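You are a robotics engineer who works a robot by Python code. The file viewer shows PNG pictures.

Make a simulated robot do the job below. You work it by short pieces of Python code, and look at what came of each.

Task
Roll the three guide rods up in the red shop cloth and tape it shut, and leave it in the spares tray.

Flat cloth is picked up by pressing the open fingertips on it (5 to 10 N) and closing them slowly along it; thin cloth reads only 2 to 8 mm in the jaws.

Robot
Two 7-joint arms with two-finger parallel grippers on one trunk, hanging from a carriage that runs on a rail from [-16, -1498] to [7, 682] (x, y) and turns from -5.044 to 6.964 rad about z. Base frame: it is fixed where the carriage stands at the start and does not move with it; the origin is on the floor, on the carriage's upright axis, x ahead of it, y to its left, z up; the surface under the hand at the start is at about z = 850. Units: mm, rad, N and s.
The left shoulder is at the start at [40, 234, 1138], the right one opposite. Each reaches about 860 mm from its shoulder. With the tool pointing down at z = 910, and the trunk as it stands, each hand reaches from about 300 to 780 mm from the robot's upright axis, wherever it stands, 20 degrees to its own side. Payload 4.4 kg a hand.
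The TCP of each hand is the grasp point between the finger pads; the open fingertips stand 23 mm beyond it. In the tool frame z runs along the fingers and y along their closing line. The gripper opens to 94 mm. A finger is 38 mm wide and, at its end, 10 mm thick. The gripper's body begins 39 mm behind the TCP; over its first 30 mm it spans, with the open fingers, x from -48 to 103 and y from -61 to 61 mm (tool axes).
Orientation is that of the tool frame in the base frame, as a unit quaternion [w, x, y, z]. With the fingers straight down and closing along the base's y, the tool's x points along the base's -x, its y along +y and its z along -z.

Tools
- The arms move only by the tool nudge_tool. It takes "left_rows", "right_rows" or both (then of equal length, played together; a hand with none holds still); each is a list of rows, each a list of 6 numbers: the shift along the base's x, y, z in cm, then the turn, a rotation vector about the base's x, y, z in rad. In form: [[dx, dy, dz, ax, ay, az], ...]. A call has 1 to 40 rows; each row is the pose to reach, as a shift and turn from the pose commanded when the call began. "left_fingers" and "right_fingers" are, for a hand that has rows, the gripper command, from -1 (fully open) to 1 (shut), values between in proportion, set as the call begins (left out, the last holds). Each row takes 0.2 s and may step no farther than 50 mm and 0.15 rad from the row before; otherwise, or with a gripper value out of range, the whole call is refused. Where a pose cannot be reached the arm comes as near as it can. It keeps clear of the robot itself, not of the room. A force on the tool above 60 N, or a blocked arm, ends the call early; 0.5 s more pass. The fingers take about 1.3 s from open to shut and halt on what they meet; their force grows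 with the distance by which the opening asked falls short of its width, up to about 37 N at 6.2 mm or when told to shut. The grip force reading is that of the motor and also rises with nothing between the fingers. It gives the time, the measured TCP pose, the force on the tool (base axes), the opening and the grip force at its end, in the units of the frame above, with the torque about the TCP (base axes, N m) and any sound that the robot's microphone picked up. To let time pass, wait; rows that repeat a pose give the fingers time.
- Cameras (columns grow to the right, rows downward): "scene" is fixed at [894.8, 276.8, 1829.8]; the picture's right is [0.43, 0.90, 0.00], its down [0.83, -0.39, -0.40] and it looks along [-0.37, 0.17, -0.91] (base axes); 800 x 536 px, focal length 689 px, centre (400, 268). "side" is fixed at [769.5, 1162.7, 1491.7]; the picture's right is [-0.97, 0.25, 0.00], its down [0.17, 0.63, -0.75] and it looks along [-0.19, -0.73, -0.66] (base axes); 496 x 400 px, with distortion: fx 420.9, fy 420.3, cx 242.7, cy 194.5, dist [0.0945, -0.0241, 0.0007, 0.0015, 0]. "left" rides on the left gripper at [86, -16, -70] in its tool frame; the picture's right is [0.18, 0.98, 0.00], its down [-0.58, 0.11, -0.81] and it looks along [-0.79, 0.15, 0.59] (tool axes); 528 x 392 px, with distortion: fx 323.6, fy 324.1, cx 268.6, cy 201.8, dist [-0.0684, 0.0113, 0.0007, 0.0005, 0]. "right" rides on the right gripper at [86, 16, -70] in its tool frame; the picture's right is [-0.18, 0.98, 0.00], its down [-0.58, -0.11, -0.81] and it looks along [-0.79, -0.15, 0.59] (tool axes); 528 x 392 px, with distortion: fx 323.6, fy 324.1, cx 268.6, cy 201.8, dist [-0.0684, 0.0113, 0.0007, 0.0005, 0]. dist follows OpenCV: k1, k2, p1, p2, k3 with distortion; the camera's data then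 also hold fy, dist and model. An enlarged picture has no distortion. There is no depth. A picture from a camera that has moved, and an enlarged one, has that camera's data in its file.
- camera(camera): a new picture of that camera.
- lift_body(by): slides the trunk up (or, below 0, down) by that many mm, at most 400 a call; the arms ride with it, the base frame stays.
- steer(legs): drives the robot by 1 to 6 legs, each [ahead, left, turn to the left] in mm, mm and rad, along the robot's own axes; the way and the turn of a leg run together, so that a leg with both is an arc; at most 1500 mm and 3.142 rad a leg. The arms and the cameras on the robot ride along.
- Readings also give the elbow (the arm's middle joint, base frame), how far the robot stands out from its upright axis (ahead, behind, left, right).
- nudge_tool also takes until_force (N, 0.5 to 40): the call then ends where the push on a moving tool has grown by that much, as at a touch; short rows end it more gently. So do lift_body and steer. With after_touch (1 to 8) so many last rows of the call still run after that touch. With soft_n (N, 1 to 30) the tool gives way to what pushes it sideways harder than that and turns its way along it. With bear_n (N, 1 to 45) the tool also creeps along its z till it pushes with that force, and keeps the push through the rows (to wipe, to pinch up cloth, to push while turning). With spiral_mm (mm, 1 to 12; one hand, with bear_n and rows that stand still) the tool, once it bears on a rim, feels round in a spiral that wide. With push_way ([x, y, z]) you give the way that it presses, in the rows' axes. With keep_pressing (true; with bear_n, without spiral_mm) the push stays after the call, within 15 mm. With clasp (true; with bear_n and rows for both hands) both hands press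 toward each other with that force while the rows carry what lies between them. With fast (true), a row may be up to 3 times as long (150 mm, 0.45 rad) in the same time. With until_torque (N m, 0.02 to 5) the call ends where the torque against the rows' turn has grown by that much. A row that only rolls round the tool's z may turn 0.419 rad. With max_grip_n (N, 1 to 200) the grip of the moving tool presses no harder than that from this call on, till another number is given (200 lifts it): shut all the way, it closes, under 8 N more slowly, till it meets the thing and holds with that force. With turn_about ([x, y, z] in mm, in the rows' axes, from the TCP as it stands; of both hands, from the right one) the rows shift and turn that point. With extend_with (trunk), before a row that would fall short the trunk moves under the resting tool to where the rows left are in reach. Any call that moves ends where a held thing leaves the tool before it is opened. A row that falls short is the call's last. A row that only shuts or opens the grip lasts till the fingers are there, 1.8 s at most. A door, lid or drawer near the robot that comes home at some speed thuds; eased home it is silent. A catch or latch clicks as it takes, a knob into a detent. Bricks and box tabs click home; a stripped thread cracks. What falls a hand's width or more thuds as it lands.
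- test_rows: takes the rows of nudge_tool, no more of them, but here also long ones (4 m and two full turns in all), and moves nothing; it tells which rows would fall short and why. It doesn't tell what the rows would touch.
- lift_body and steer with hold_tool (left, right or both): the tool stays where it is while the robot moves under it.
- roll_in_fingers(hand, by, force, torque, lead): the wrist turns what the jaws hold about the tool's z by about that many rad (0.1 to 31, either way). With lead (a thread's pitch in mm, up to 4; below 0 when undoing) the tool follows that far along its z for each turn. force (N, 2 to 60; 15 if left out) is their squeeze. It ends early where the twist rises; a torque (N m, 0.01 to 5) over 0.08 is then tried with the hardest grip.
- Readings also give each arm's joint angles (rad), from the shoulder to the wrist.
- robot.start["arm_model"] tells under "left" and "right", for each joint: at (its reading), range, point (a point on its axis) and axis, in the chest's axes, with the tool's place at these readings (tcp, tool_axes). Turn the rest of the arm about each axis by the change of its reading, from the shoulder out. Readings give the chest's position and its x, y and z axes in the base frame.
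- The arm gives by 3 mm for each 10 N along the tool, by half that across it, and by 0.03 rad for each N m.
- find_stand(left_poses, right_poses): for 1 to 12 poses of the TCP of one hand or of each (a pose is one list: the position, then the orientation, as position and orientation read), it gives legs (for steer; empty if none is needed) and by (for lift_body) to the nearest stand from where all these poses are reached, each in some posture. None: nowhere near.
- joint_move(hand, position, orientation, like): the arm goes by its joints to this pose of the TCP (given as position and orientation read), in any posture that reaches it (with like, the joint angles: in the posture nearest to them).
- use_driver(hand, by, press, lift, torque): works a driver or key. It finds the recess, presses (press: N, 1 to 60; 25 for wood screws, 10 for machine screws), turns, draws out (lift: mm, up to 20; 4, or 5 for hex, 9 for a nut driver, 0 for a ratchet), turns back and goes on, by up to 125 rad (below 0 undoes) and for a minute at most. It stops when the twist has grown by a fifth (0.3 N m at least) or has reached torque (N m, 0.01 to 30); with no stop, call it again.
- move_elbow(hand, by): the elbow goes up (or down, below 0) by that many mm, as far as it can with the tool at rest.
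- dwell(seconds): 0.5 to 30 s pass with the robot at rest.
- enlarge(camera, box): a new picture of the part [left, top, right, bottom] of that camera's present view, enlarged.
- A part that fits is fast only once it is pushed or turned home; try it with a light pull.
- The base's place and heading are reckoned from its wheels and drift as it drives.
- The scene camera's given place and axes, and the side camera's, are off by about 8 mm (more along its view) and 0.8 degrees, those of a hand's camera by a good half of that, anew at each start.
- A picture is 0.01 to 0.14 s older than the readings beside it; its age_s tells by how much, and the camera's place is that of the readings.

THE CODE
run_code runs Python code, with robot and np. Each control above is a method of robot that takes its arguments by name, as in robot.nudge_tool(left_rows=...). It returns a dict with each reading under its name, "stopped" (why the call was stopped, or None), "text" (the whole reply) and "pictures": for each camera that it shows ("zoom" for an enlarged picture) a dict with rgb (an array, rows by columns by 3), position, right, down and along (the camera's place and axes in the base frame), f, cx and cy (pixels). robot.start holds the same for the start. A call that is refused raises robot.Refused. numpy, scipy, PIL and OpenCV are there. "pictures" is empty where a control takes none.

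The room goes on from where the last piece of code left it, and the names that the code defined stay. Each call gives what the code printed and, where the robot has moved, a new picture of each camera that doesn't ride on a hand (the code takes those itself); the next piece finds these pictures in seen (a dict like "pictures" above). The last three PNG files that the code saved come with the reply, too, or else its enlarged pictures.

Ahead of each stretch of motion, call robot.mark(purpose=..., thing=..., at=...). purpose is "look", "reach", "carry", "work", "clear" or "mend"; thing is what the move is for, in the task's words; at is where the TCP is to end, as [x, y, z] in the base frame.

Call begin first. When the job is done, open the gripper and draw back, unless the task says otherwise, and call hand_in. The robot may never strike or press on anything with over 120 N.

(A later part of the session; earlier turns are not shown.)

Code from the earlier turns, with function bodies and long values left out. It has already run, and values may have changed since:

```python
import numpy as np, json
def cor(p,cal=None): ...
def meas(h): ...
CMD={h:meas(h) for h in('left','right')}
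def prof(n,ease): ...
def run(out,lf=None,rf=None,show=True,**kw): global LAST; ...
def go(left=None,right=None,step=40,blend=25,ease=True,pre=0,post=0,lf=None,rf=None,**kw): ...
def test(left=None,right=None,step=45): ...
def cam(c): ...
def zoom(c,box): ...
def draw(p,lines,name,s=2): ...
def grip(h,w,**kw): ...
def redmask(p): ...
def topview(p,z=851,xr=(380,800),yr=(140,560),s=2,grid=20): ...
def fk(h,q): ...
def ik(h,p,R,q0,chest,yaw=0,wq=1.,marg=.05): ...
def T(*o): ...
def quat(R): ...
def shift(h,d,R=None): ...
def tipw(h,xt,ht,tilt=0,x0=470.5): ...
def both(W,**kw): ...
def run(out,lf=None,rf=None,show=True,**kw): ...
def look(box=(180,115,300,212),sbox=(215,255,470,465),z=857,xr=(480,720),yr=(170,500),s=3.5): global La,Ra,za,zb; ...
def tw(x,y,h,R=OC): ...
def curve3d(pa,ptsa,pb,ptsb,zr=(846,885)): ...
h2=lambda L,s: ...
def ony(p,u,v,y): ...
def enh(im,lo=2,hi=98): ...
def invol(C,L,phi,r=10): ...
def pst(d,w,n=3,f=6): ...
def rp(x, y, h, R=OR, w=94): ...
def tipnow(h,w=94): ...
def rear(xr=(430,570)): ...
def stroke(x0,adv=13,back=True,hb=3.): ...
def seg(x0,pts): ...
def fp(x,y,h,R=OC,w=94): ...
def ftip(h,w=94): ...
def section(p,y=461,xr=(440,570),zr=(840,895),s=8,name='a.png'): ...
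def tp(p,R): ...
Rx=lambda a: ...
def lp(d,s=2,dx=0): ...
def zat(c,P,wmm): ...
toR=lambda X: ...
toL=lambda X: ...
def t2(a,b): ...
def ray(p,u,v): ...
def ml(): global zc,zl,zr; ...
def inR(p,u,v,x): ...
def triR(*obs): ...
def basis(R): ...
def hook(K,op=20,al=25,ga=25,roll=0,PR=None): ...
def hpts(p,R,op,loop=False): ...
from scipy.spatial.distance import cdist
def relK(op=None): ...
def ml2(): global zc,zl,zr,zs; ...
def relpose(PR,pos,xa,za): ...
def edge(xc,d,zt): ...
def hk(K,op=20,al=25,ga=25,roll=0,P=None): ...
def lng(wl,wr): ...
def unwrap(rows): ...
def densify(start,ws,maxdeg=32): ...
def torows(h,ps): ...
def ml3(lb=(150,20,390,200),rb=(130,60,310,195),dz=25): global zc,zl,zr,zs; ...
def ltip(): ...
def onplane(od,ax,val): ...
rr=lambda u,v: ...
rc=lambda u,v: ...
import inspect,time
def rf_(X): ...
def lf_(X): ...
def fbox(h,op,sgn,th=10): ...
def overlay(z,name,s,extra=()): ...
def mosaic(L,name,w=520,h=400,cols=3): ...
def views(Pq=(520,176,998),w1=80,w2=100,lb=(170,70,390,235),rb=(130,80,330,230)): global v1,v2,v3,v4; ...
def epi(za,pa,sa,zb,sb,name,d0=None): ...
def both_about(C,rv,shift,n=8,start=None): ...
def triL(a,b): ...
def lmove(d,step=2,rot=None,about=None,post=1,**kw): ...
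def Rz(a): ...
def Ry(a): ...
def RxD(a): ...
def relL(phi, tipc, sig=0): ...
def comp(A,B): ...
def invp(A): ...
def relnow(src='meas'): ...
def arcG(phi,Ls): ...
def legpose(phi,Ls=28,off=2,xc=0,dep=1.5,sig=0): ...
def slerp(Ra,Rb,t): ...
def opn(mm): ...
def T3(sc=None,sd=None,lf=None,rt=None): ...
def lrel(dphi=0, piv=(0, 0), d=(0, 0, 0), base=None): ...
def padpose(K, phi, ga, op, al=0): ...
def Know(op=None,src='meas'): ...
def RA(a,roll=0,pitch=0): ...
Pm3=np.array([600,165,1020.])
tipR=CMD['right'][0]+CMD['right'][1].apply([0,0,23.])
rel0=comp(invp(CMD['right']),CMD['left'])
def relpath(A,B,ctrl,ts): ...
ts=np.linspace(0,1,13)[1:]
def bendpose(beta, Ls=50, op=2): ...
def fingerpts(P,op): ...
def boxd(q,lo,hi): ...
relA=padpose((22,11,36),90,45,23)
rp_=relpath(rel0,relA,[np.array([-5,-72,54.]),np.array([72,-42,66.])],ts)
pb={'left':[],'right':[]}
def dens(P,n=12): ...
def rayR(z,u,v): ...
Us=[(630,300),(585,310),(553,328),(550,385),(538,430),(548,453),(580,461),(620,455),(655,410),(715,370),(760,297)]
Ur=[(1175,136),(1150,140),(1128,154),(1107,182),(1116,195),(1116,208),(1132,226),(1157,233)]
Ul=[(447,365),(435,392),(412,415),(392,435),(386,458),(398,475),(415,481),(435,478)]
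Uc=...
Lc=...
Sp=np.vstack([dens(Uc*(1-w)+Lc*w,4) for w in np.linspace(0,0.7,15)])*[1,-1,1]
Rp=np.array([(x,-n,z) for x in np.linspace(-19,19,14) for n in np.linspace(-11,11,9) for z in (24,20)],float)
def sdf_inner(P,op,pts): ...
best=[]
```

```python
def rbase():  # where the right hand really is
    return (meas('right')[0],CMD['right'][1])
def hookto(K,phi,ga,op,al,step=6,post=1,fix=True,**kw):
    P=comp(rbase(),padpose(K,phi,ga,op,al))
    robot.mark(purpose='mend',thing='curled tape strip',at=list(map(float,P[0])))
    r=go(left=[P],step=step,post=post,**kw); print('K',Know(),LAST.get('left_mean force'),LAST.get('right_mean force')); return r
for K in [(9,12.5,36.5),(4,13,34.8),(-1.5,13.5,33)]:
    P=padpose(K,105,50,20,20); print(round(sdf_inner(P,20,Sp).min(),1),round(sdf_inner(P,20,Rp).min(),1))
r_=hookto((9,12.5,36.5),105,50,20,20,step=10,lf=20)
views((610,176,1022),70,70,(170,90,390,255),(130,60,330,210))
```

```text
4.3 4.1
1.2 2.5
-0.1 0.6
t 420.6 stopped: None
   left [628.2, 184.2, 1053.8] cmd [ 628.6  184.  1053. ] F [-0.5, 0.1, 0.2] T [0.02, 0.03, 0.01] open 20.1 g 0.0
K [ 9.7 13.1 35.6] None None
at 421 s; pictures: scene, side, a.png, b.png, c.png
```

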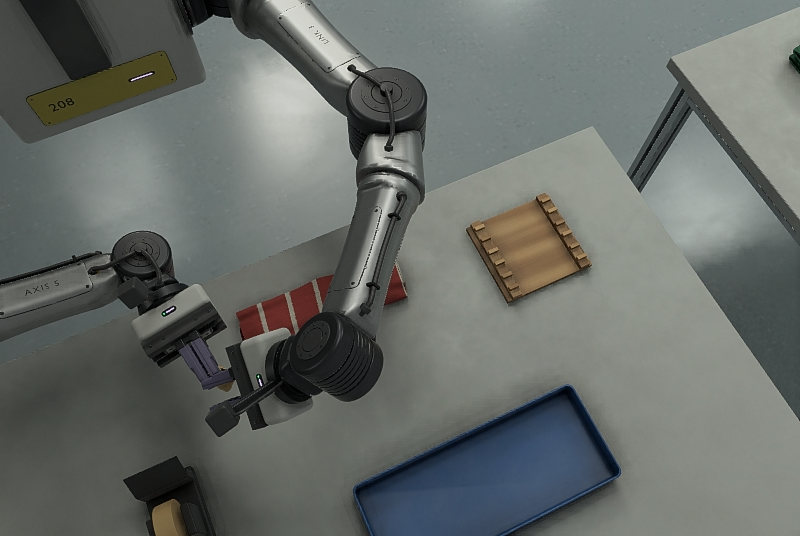

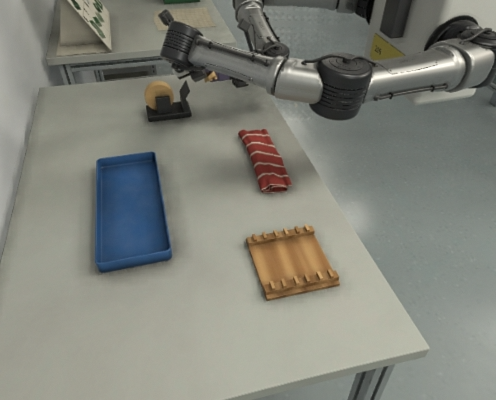

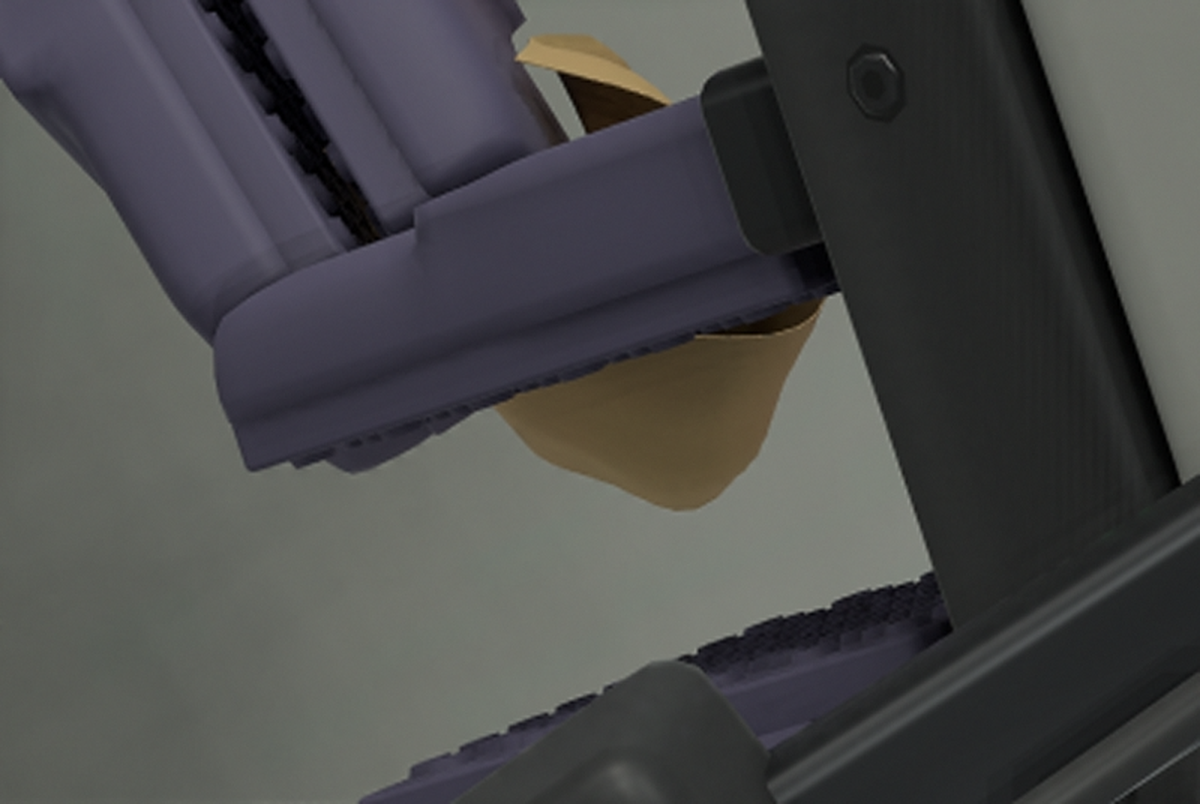

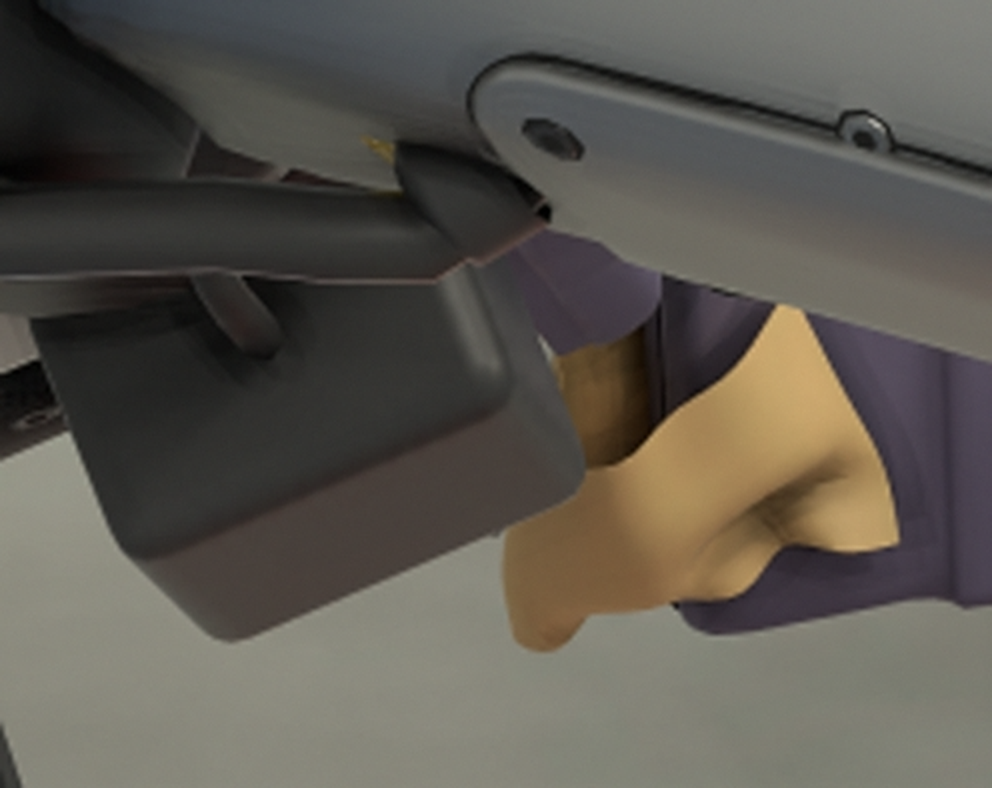

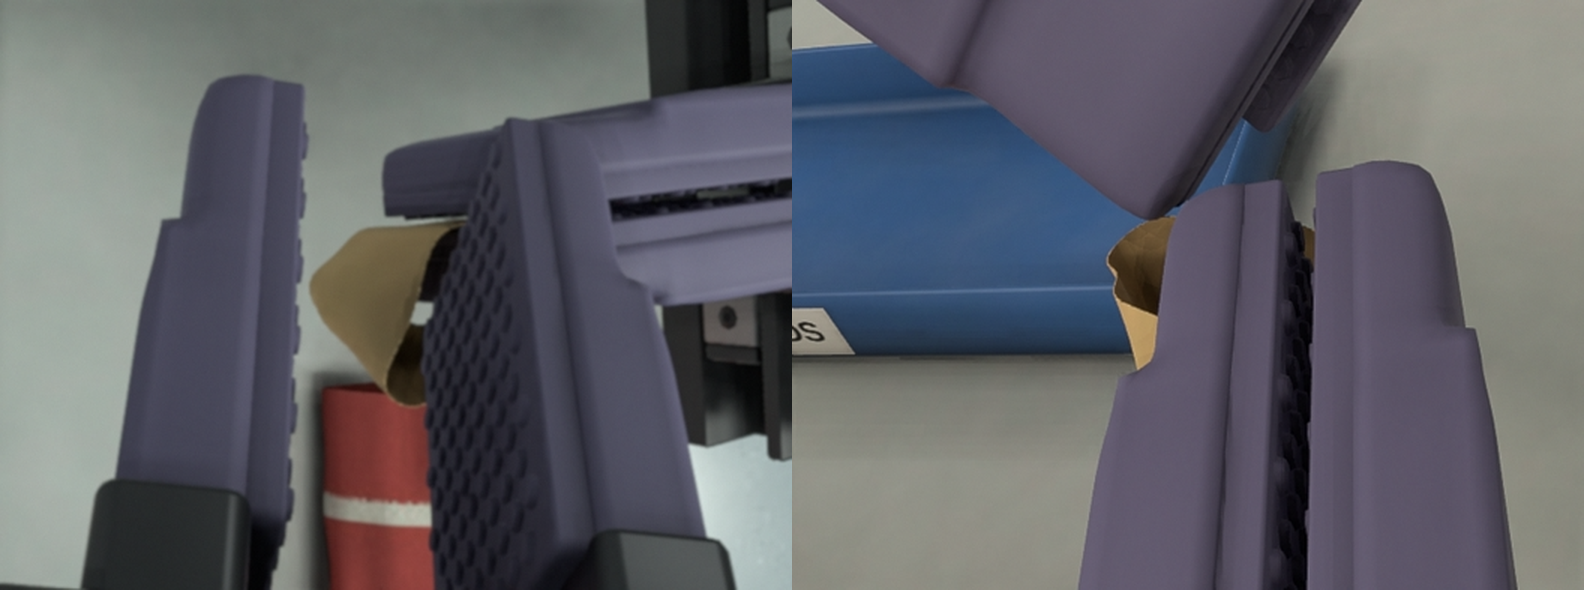

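```python
r_=hookto((-2.5,13,34.3),105,50,20,20,step=2,post=2)
views((610,176,1022),70,70,(170,90,390,255),(130,60,330,210))
```

```text
t 422.7 stopped: None
   left [625.7, 184.4, 1041.4] cmd [ 626.7  184.3 1041.5] F [-0.1, 0.2, -0.5] T [-0.01, -0.02, 0.01] open 20.1 g 0.0
K [-2.8 13.3 33.6] [-0.35, -0.11, 0.46] [0.27, -0.35, -0.08]
at 423 s; pictures: scene, side, a.png, b.png, c.png
```

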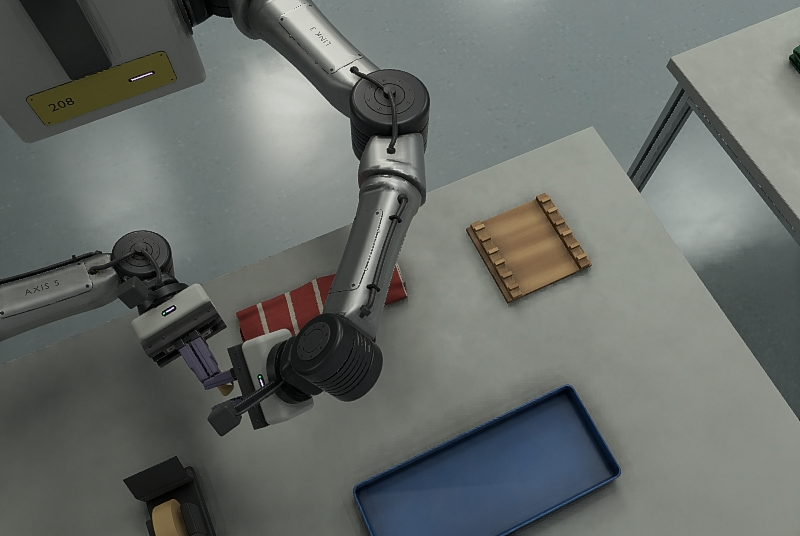

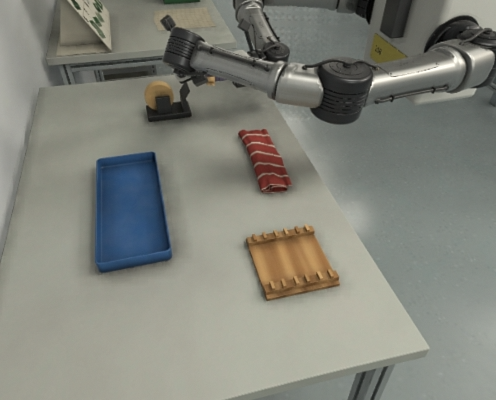

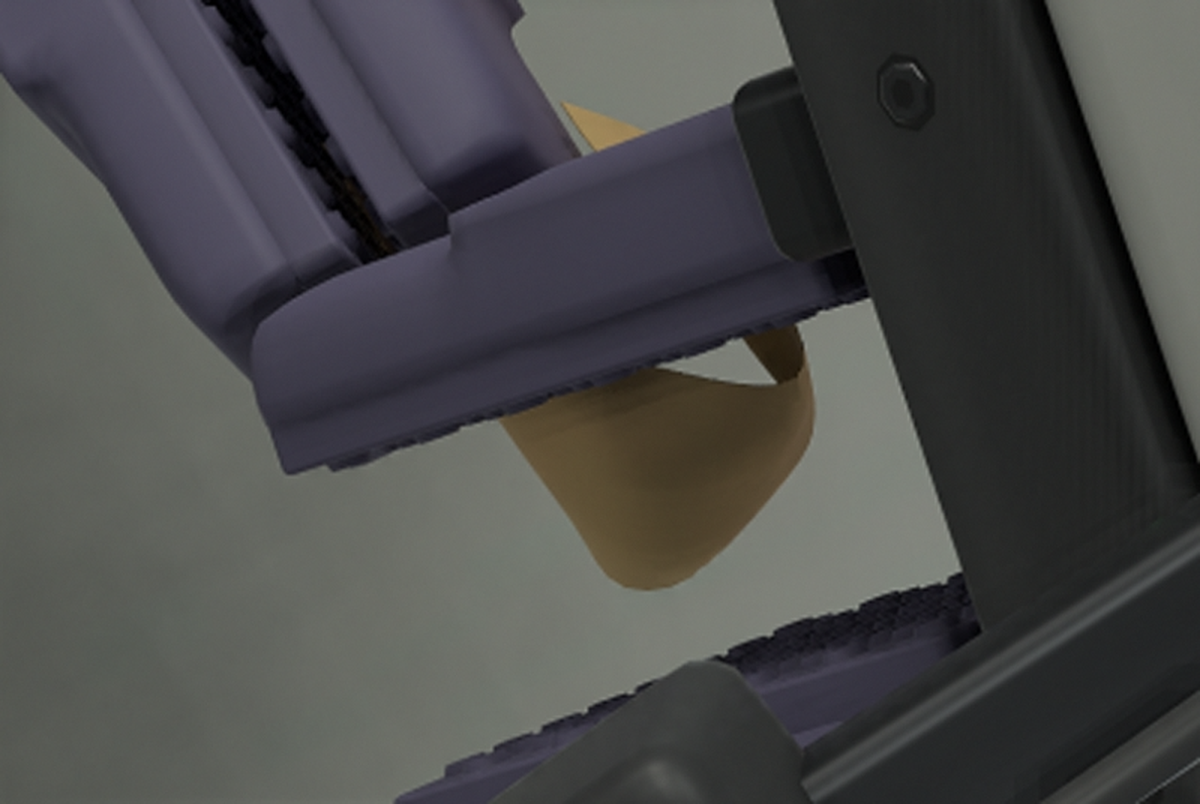

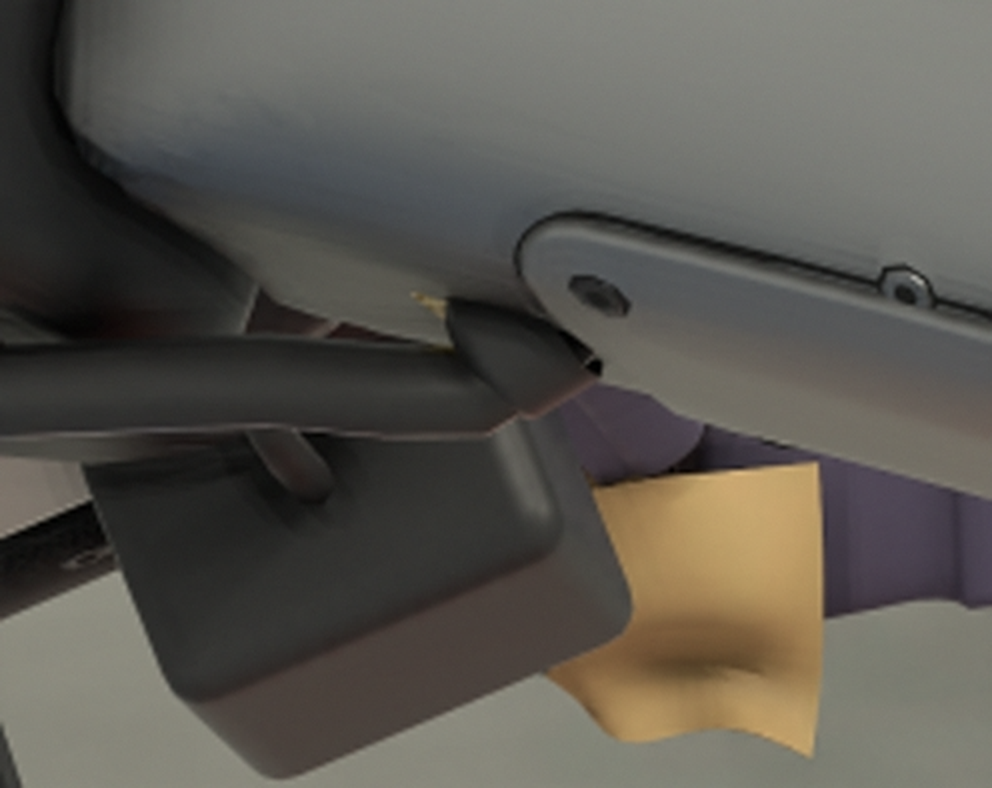

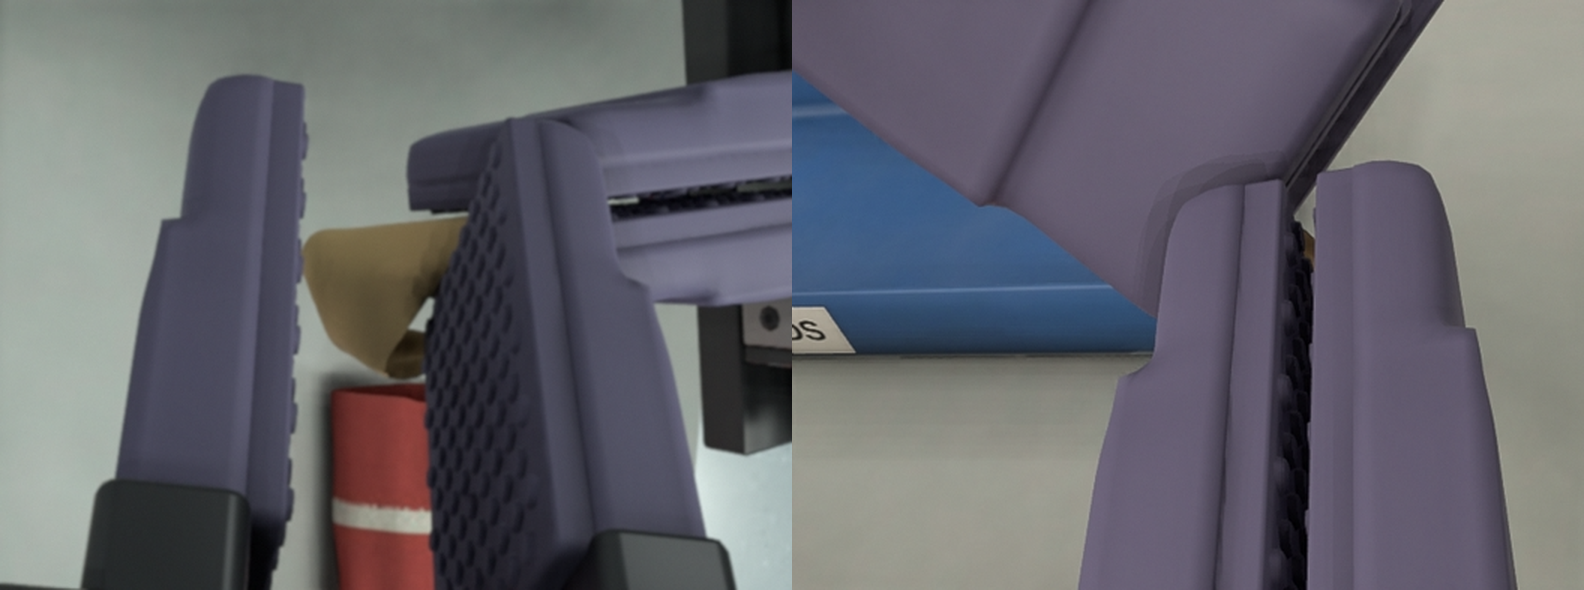

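```python
def TR(sc=None,sd=None,lf=None,rt=None,s=(1.5,2,1.5,1.5)):
    o=[]
    if sc: o.append((v1,sc[0]/s[0],sc[1]/s[0]))
    if sd: o.append((v2,sd[0]/s[1],sd[1]/s[1]))
    if lf: o.append((v3,lf[0]/s[2],lf[1]/s[2]))
    if rt: o.append((v4,(rt[0]-792)/s[3],rt[1]/s[3]))
    X,e=T(*o); return 'R',rf_(X),'L',lf_(X),e
print('U end',TR((563,102),(818,463)))
print('U crest',TR((790,382),None,(390,372)))
print('U wall',TR((660,368),None,(432,297)))
print('L crest',TR((645,588),None,(305,250)))
for nm,(u,v) in (('L end',(813,757)),('L mid',(625,742)),('L2',(550,672)),('U leg',(597,490)),('U end',(818,463))):
    o,d=rayR(v2,u/2,v/2); print(nm,[tuple(float(x) for x in np.round(o+d*(nn-o[1])/d[1],1)) for nn in (10,14,18,22)])
z5=zat('side',np.array((606,176,1008.)),80); overlay(z5,'a.png',2.2)
overlay(v1,'b.png',1.5); overlay(v3,'c.png',2.0)
```

```text
U end ('R', array([-4.1, 15.2, 14.2]), 'L', array([-23.1,  27.6,  30.4]), [0.1, 0.1])
U crest ('R', array([ 1.2, 18. , 41. ]), 'L', array([-18.6,   5.8,  14.4]), [0.8, 0.8])
U wall ('R', array([ 2.1, 10.5, 35.1]), 'L', array([-13.4,   9.7,  21.4]), [1.9, 1.9])
L crest ('R', array([-18.1,   2.4,  41. ]), 'L', array([-21.8,  -4.6,  36.6]), [0.4, 0.4])
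L end [(-32.4, 10.0, 13.7), (-30.3, 14.0, 15.2), (-28.1, 18.0, 16.6), (-26.0, 22.0, 18.1)]
L mid [(-27.7, 10.0, 30.1), (-25.6, 14.0, 31.5), (-23.5, 18.0, 32.9), (-21.4, 22.0, 34.3)]
L2 [(-20.3, 10.0, 36.2), (-18.2, 14.0, 37.6), (-16.1, 18.0, 39.0), (-14.0, 22.0, 40.4)]
U leg [(-5.3, 10.0, 31.3), (-3.3, 14.0, 32.7), (-1.3, 18.0, 34.1), (0.7, 22.0, 35.5)]
U end [(-6.7, 10.0, 12.1), (-4.7, 14.0, 13.6), (-2.6, 18.0, 15.1), (-0.6, 22.0, 16.6)]
at 423 s; pictures: a.png, b.png, c.png
```

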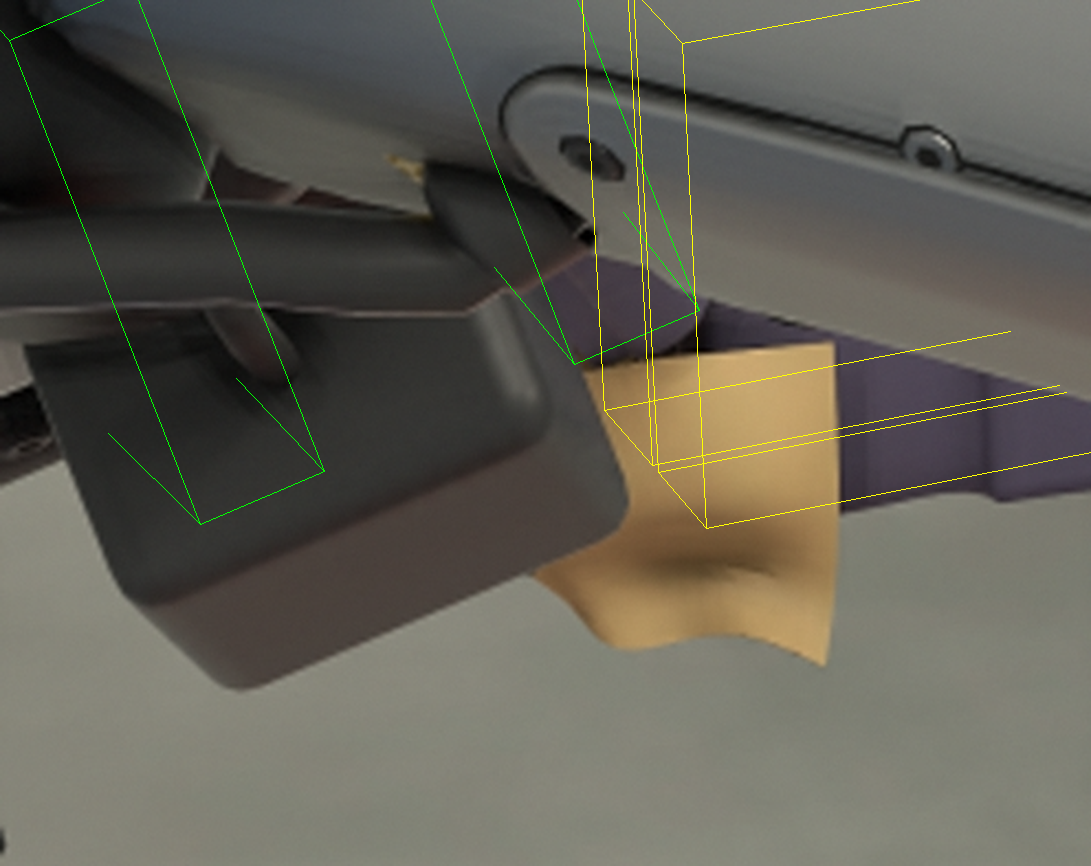

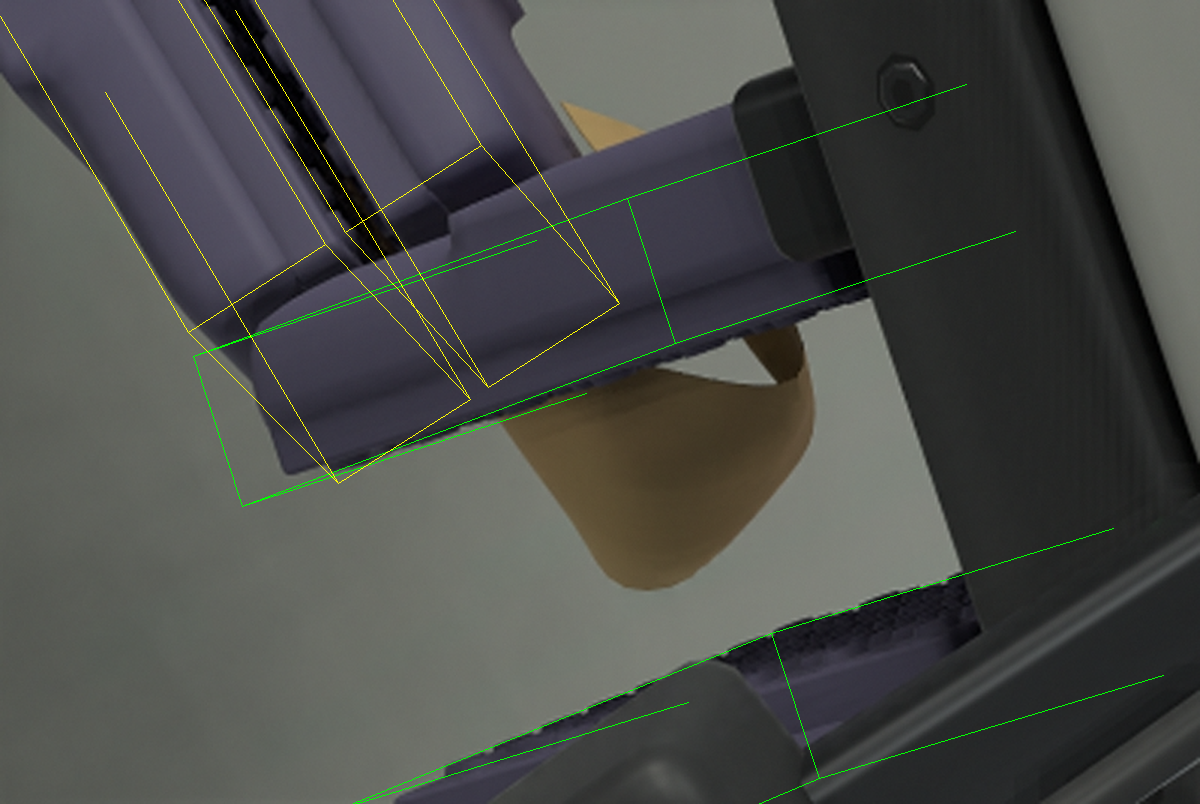

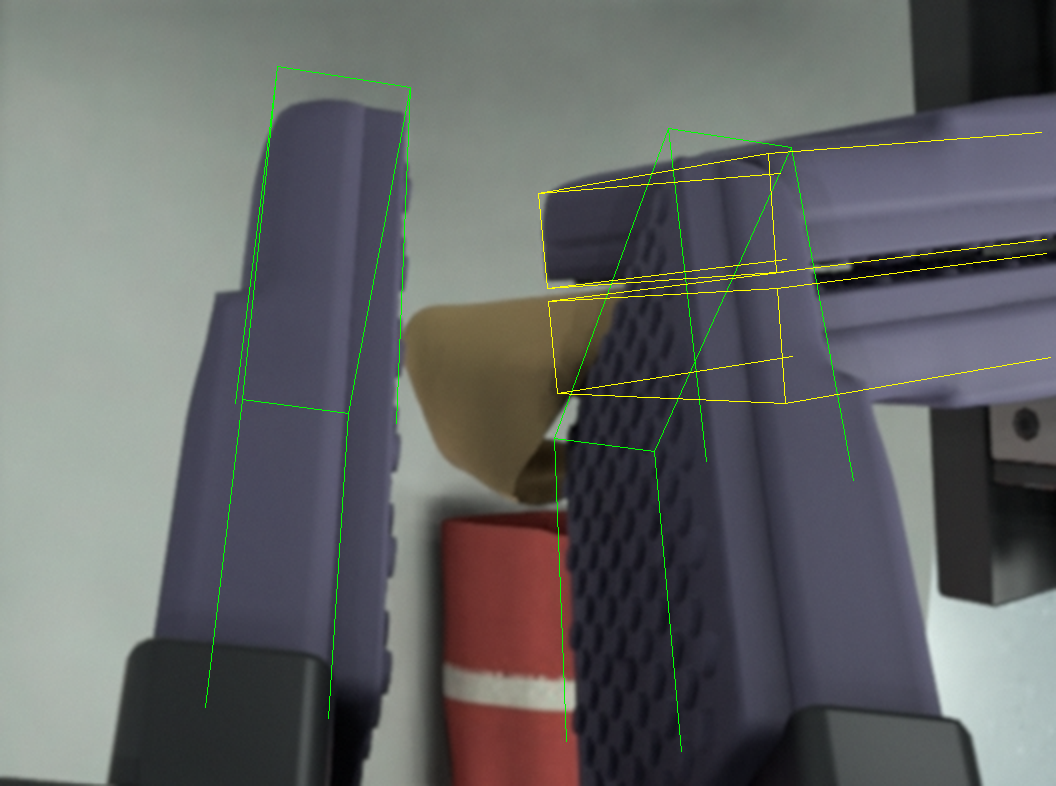

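```python
def padc(C,phi,ga,op,al=0):
    # like padpose, but C is the middle of the inner pad's front edge
    p,R=padpose(C,phi,ga,op,al); return p+R.apply([-19,0,0]),R
def Cnow(op=None,src='meas'):
    Pr_,Pl_=(meas('right'),meas('left')) if src=='meas' else (CMD['right'],CMD['left'])
    p,R=comp(invp(Pr_),Pl_); op=LAST['left_opening'] if op is None else op
    k=p+R.apply([0,op/2,23.]); return np.round([k[0],-k[1],k[2]],1)
Pm4=np.array([580,175,1020.]); R4=RA(50,75,10)
print(np.round(R4.as_matrix(),2))
tipR=CMD['right'][0]+CMD['right'][1].apply([0,0,23.]); P4=tp(Pm4,R4)
LB=comp(P4,padc((-42,11,12),0,180,18))
La_=CMD['left']; ta=La_[0]+La_[1].apply([0,0,23.]); tb=LB[0]+LB[1].apply([0,0,23.])
ts=np.linspace(0,1,15)[1:]; pc={'left':[],'right':[]}
c1=ta+np.array([12,15,75.]); c2=tb+np.array([-30,70,55.])
for t in ts:
    c=(1-t)**3*ta+3*t*(1-t)**2*c1+3*t*t*(1-t)*c2+t**3*tb
    u=np.clip((t-0.08)/0.9,0,1); u=u*u*(3-2*u); w=np.clip((t-0.15)/0.8,0,1); w=w*w*(3-2*w)
    pc['left'].append(tp(c,slerp(La_[1],LB[1],u))); pc['right'].append(tp(tipR*(1-w)+Pm4*w,slerp(CMD['right'][1],R4,w)))
def clear(Pl,Pr_,op):
    rl=comp(invp(Pr_),Pl); q=fingerpts(rl,op); A=hpts(Pl[0],Pl[1],op); B=hpts(Pr_[0],Pr_[1],2)
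    return round(boxd(q,(-30,0,12),(8,21,43))),round(float(cdist(A,B).min()))
print([clear(a,b,20) for a,b in zip(pc['left'],pc['right'])])
tour={'left':[],'right':[]}
keys=[(R4,Pm4,padc((-20.5,14,12),0,180,2)),(R4,Pm4,padc((-14,30,28),60,180,2)),(R4,Pm4,padc((-10,22,62),120,180,2)),(R4,Pm4,padc((-8,1,82),180,180,2)),(RA(68,70,5),(570,175,1020),padc((-6,1,75),180,135,2)),(RA(85,50),(560,175,1020),bendpose(0)),(RA(85,0),(550,180,1020),bendpose(0)),
 (RA(80,-45),(540,190,1015),bendpose(20)),(RA(65,-85,10),(510,230,1000),bendpose(65)),(RA(35,-90,20),(470,290,965),bendpose(100)),(RA(-2,-90,25),(445,328,880),bendpose(115))]
for R_,p_,rl in keys:
    Pr_=tp(np.array(p_,float),R_); tour['right'].append(Pr_); tour['left'].append(comp(Pr_,rl))
print([clear(a,b,3)[1] for a,b in zip(tour['left'],tour['right'])])
test(left=pc['left'],right=pc['right'],step=60)
test(left=pc['left'][3::3]+tour['left'],right=pc['right'][3::3]+tour['right'],step=150)
```

```text
[[ 0.77  0.09  0.63]
 [-0.59 -0.29  0.75]
 [ 0.25 -0.95 -0.17]]
[(4, 9), (12, 15), (20, 23), (30, 32), (38, 40), (44, 28), (49, 25), (49, 25), (44, 29), (38, 31), (31, 38), (25, 37), (20, 31), (12, 23)]
[2, 7, 19, 40, 39, 50, 50, 45, 37, 33, 17]
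every row is in reach
left hand would fall short: row 10, 11, 12, 13, 14, 15, 16 (row 10: the arm would meet the robot's body; short by 3.0 mm and 0.105 rad; another posture of the arm reaches the last pose; with extend_with the robot looks for a place from which the rows are in reach)
at 423 s; pictures: scene, side
```

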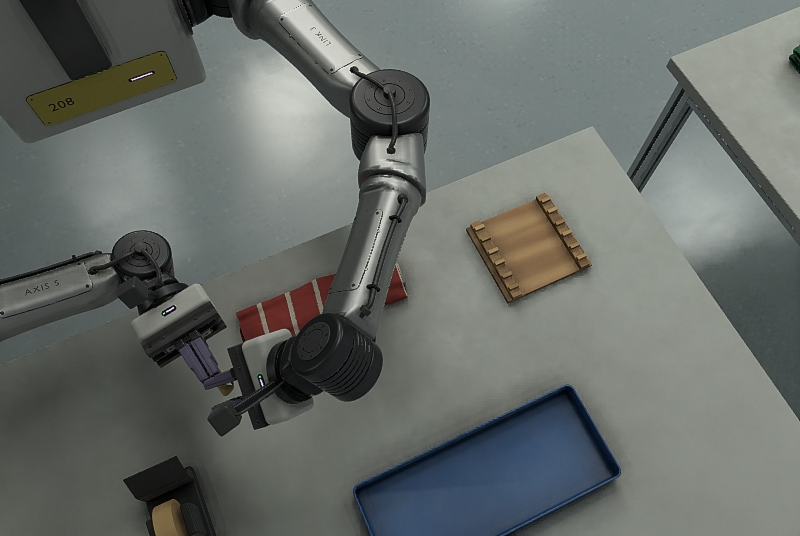

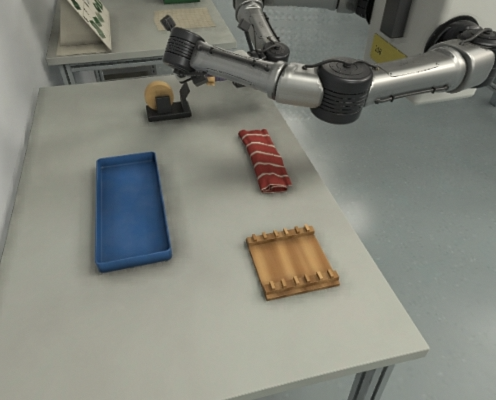

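```python
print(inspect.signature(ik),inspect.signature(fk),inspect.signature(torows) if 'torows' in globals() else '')
import io,contextlib
def qtest(L,R,step=150):
    b=io.StringIO()
    with contextlib.redirect_stdout(b):
        try: test(left=L,right=R,step=step)
        except Exception as e: print('EXC',e)
    return b.getvalue().strip()[:170]
def mkpc(Pm4,R4,C=(-42,11,12)):
    P4=tp(Pm4,R4); LB=comp(P4,padc(C,0,180,18)); tb=LB[0]+LB[1].apply([0,0,23.])
    pc={'left':[],'right':[]}; c1=ta+np.array([12,15,70.]); c2=tb+np.array([-35,75,40.])
    for t in ts:
        c=(1-t)**3*ta+3*t*(1-t)**2*c1+3*t*t*(1-t)*c2+t**3*tb
        u=np.clip((t-0.08)/0.9,0,1); u=u*u*(3-2*u); w=np.clip((t-0.15)/0.8,0,1); w=w*w*(3-2*w)
        pc['left'].append(tp(c,slerp(La_[1],LB[1],u))); pc['right'].append(tp(tipR*(1-w)+Pm4*w,slerp(CMD['right'][1],R4,w)))
    return pc
def mktour(Pm4,R4,Ru,Pu,phi=180):
    keys=[(R4,Pm4,padc((-20.5,14,12),0,180,2)),(slerp(R4,Ru,.33),Pm4*.67+Pu*.33,padc((-14,30,28),60,180,2)),(slerp(R4,Ru,.67),Pm4*.33+Pu*.67,padc((-10,22,62),120,180,2)),(Ru,Pu,padc((-8,1,82),phi,180,2)),(slerp(Ru,RA(85,10),.5),Pu,padc((-6,1,75),180,135,2)),(RA(85,10),Pu,bendpose(0)),
     (RA(80,-45),(540,190,1025),bendpose(20)),(RA(65,-85,10),(510,230,1000),bendpose(65)),(RA(35,-90,20),(470,290,965),bendpose(100)),(RA(-2,-90,25),(445,328,880),bendpose(115))]
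    tour={'left':[],'right':[]}
    for R_,p_,rl in keys:
        Pr_=tp(np.array(p_,float),R_); tour['right'].append(Pr_); tour['left'].append(comp(Pr_,rl))
    return tour
pc=mkpc(Pm4,R4)
for a,roll,pitch,z in [(50,75,-20,1060),(50,60,-10,1080),(50,45,0,1100),(50,45,-15,1100),(65,45,0,1100),(35,50,0,1100),(50,30,0,1130),(35,30,0,1130)]:
    Ru=RA(a,roll,pitch); Pu=np.array([580,175,z*1.]); tr=mktour(Pm4,R4,Ru,Pu)
    print(a,roll,pitch,np.round(tr['left'][3][1].apply([0,0,1]),2),qtest(pc['left'][3::5]+tr['left'],pc['right'][3::5]+tr['right']))
```

```text
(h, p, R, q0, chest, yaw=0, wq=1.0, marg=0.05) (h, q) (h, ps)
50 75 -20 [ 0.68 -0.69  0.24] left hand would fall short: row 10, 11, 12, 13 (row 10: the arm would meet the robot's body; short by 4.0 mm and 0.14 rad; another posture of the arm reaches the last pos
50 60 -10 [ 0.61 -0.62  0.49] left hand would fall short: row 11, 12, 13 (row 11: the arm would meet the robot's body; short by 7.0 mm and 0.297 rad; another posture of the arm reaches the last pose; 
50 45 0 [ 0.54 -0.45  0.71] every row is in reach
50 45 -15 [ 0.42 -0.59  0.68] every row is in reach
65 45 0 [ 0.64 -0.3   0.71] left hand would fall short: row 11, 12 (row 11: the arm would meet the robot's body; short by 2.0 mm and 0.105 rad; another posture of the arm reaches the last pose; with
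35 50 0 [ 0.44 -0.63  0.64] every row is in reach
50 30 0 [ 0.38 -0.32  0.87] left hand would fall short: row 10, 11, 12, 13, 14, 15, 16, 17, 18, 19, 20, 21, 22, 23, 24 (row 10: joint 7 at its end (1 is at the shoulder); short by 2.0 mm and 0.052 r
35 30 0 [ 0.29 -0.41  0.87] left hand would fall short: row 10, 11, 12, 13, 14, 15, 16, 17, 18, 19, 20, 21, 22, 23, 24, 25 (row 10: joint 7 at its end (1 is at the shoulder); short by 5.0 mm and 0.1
at 423 s; pictures: scene, side
```

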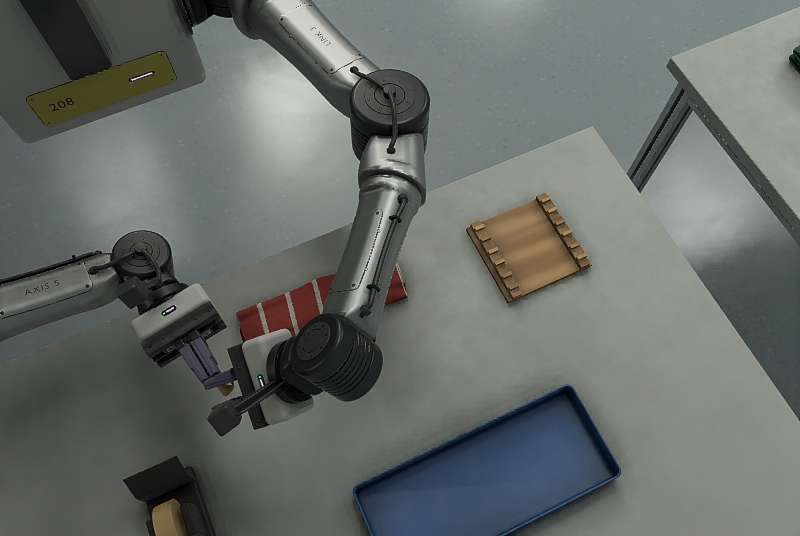

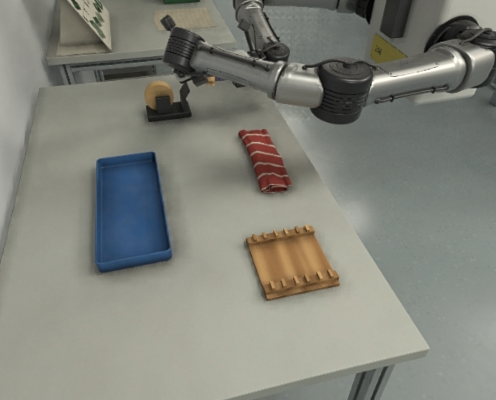

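```python
for (a4,r4,p4),(a,roll,pitch,z) in [((40,70,5),(25,65,0,1060)),((40,70,5),(25,55,-10,1080)),((35,65,0),(30,60,-5,1080)),((35,60,0),(35,55,0,1090)),((30,70,0),(15,70,-5,1050)),((30,60,0),(20,60,0,1070))]:
    Pm4=np.array([600,175,(z+1030)/2]); R4=RA(a4,r4,p4); pc=mkpc(Pm4,R4)
    Ru=RA(a,roll,pitch); Pu=np.array([590,175,z*1.]); tr=mktour(Pm4,R4,Ru,Pu)
    print((a4,r4,p4),a,roll,pitch,np.round(tr['left'][3][1].apply([0,0,1]),2),qtest(pc['left'][3::5]+tr['left'],pc['right'][3::5]+tr['right']))
```

```text
(40, 70, 5) 25 65 0 [ 0.38 -0.82  0.42] every row is in reach
(40, 70, 5) 25 55 -10 [ 0.26 -0.78  0.56] every row is in reach
(35, 65, 0) 30 60 -5 [ 0.4  -0.77  0.5 ] every row is in reach
(35, 60, 0) 35 55 0 [ 0.47 -0.67  0.57] every row is in reach
(30, 70, 0) 15 70 -5 [ 0.21 -0.92  0.34] every row is in reach
(30, 60, 0) 20 60 0 [ 0.3  -0.81  0.5 ] every row is in reach
at 423 s; pictures: scene, side
```

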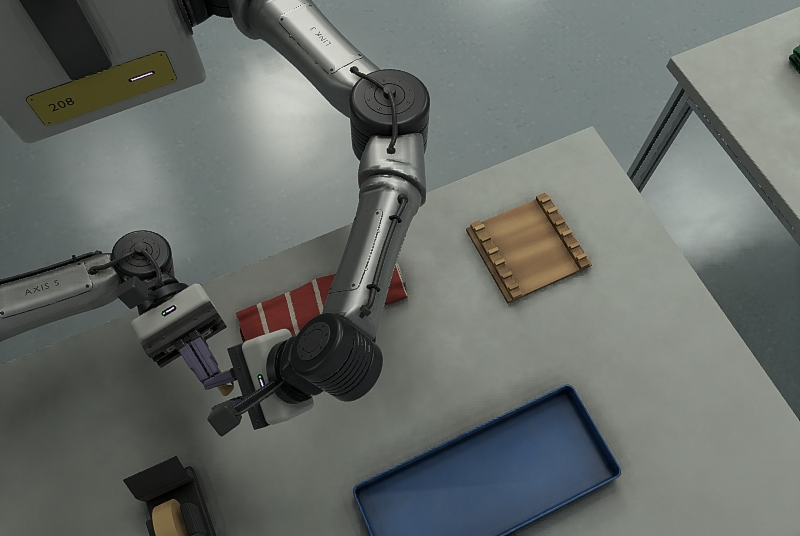

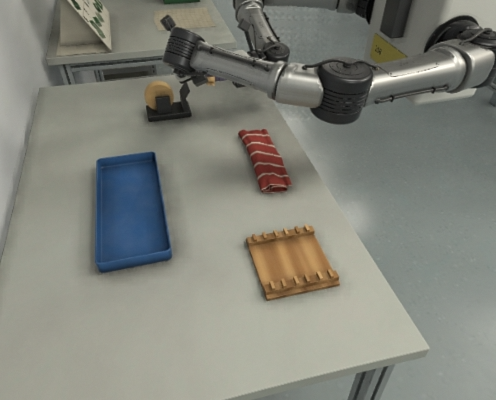

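```python
Pm4=np.array([595,175,1060.]); R4=RA(22,66,0)
pc=mkpc(Pm4,R4); tr=mktour(Pm4,R4,R4,Pm4)
print(qtest(pc['left'][3::5]+tr['left'],pc['right'][3::5]+tr['right']))
print([clear(a,b,20) for a,b in zip(pc['left'],pc['right'])])
up=(CMD['left'][0]+np.array([6,2,16.]),CMD['left'][1])
robot.mark(purpose='mend',thing='curled tape strip',at=list(map(float,up[0])))
r_=go(left=[up],step=5,post=1)
views((606,176,1012),70,80,(170,90,390,255),(130,60,330,210))
```

```text
every row is in reach
[(3, 9), (12, 17), (21, 25), (29, 34), (37, 43), (44, 39), (49, 36), (47, 33), (41, 30), (37, 29), (32, 33), (28, 32), (22, 33), (12, 23)]
t 424.2 stopped: None
   left [631.6, 188.4, 1056.3] cmd [ 632.7  186.3 1057.5] F [-0.1, -0.3, -0.5] T [-0.02, -0.02, -0.01] open 20.1 g 0.2
at 425 s; pictures: scene, side, a.png, b.png, c.png
```

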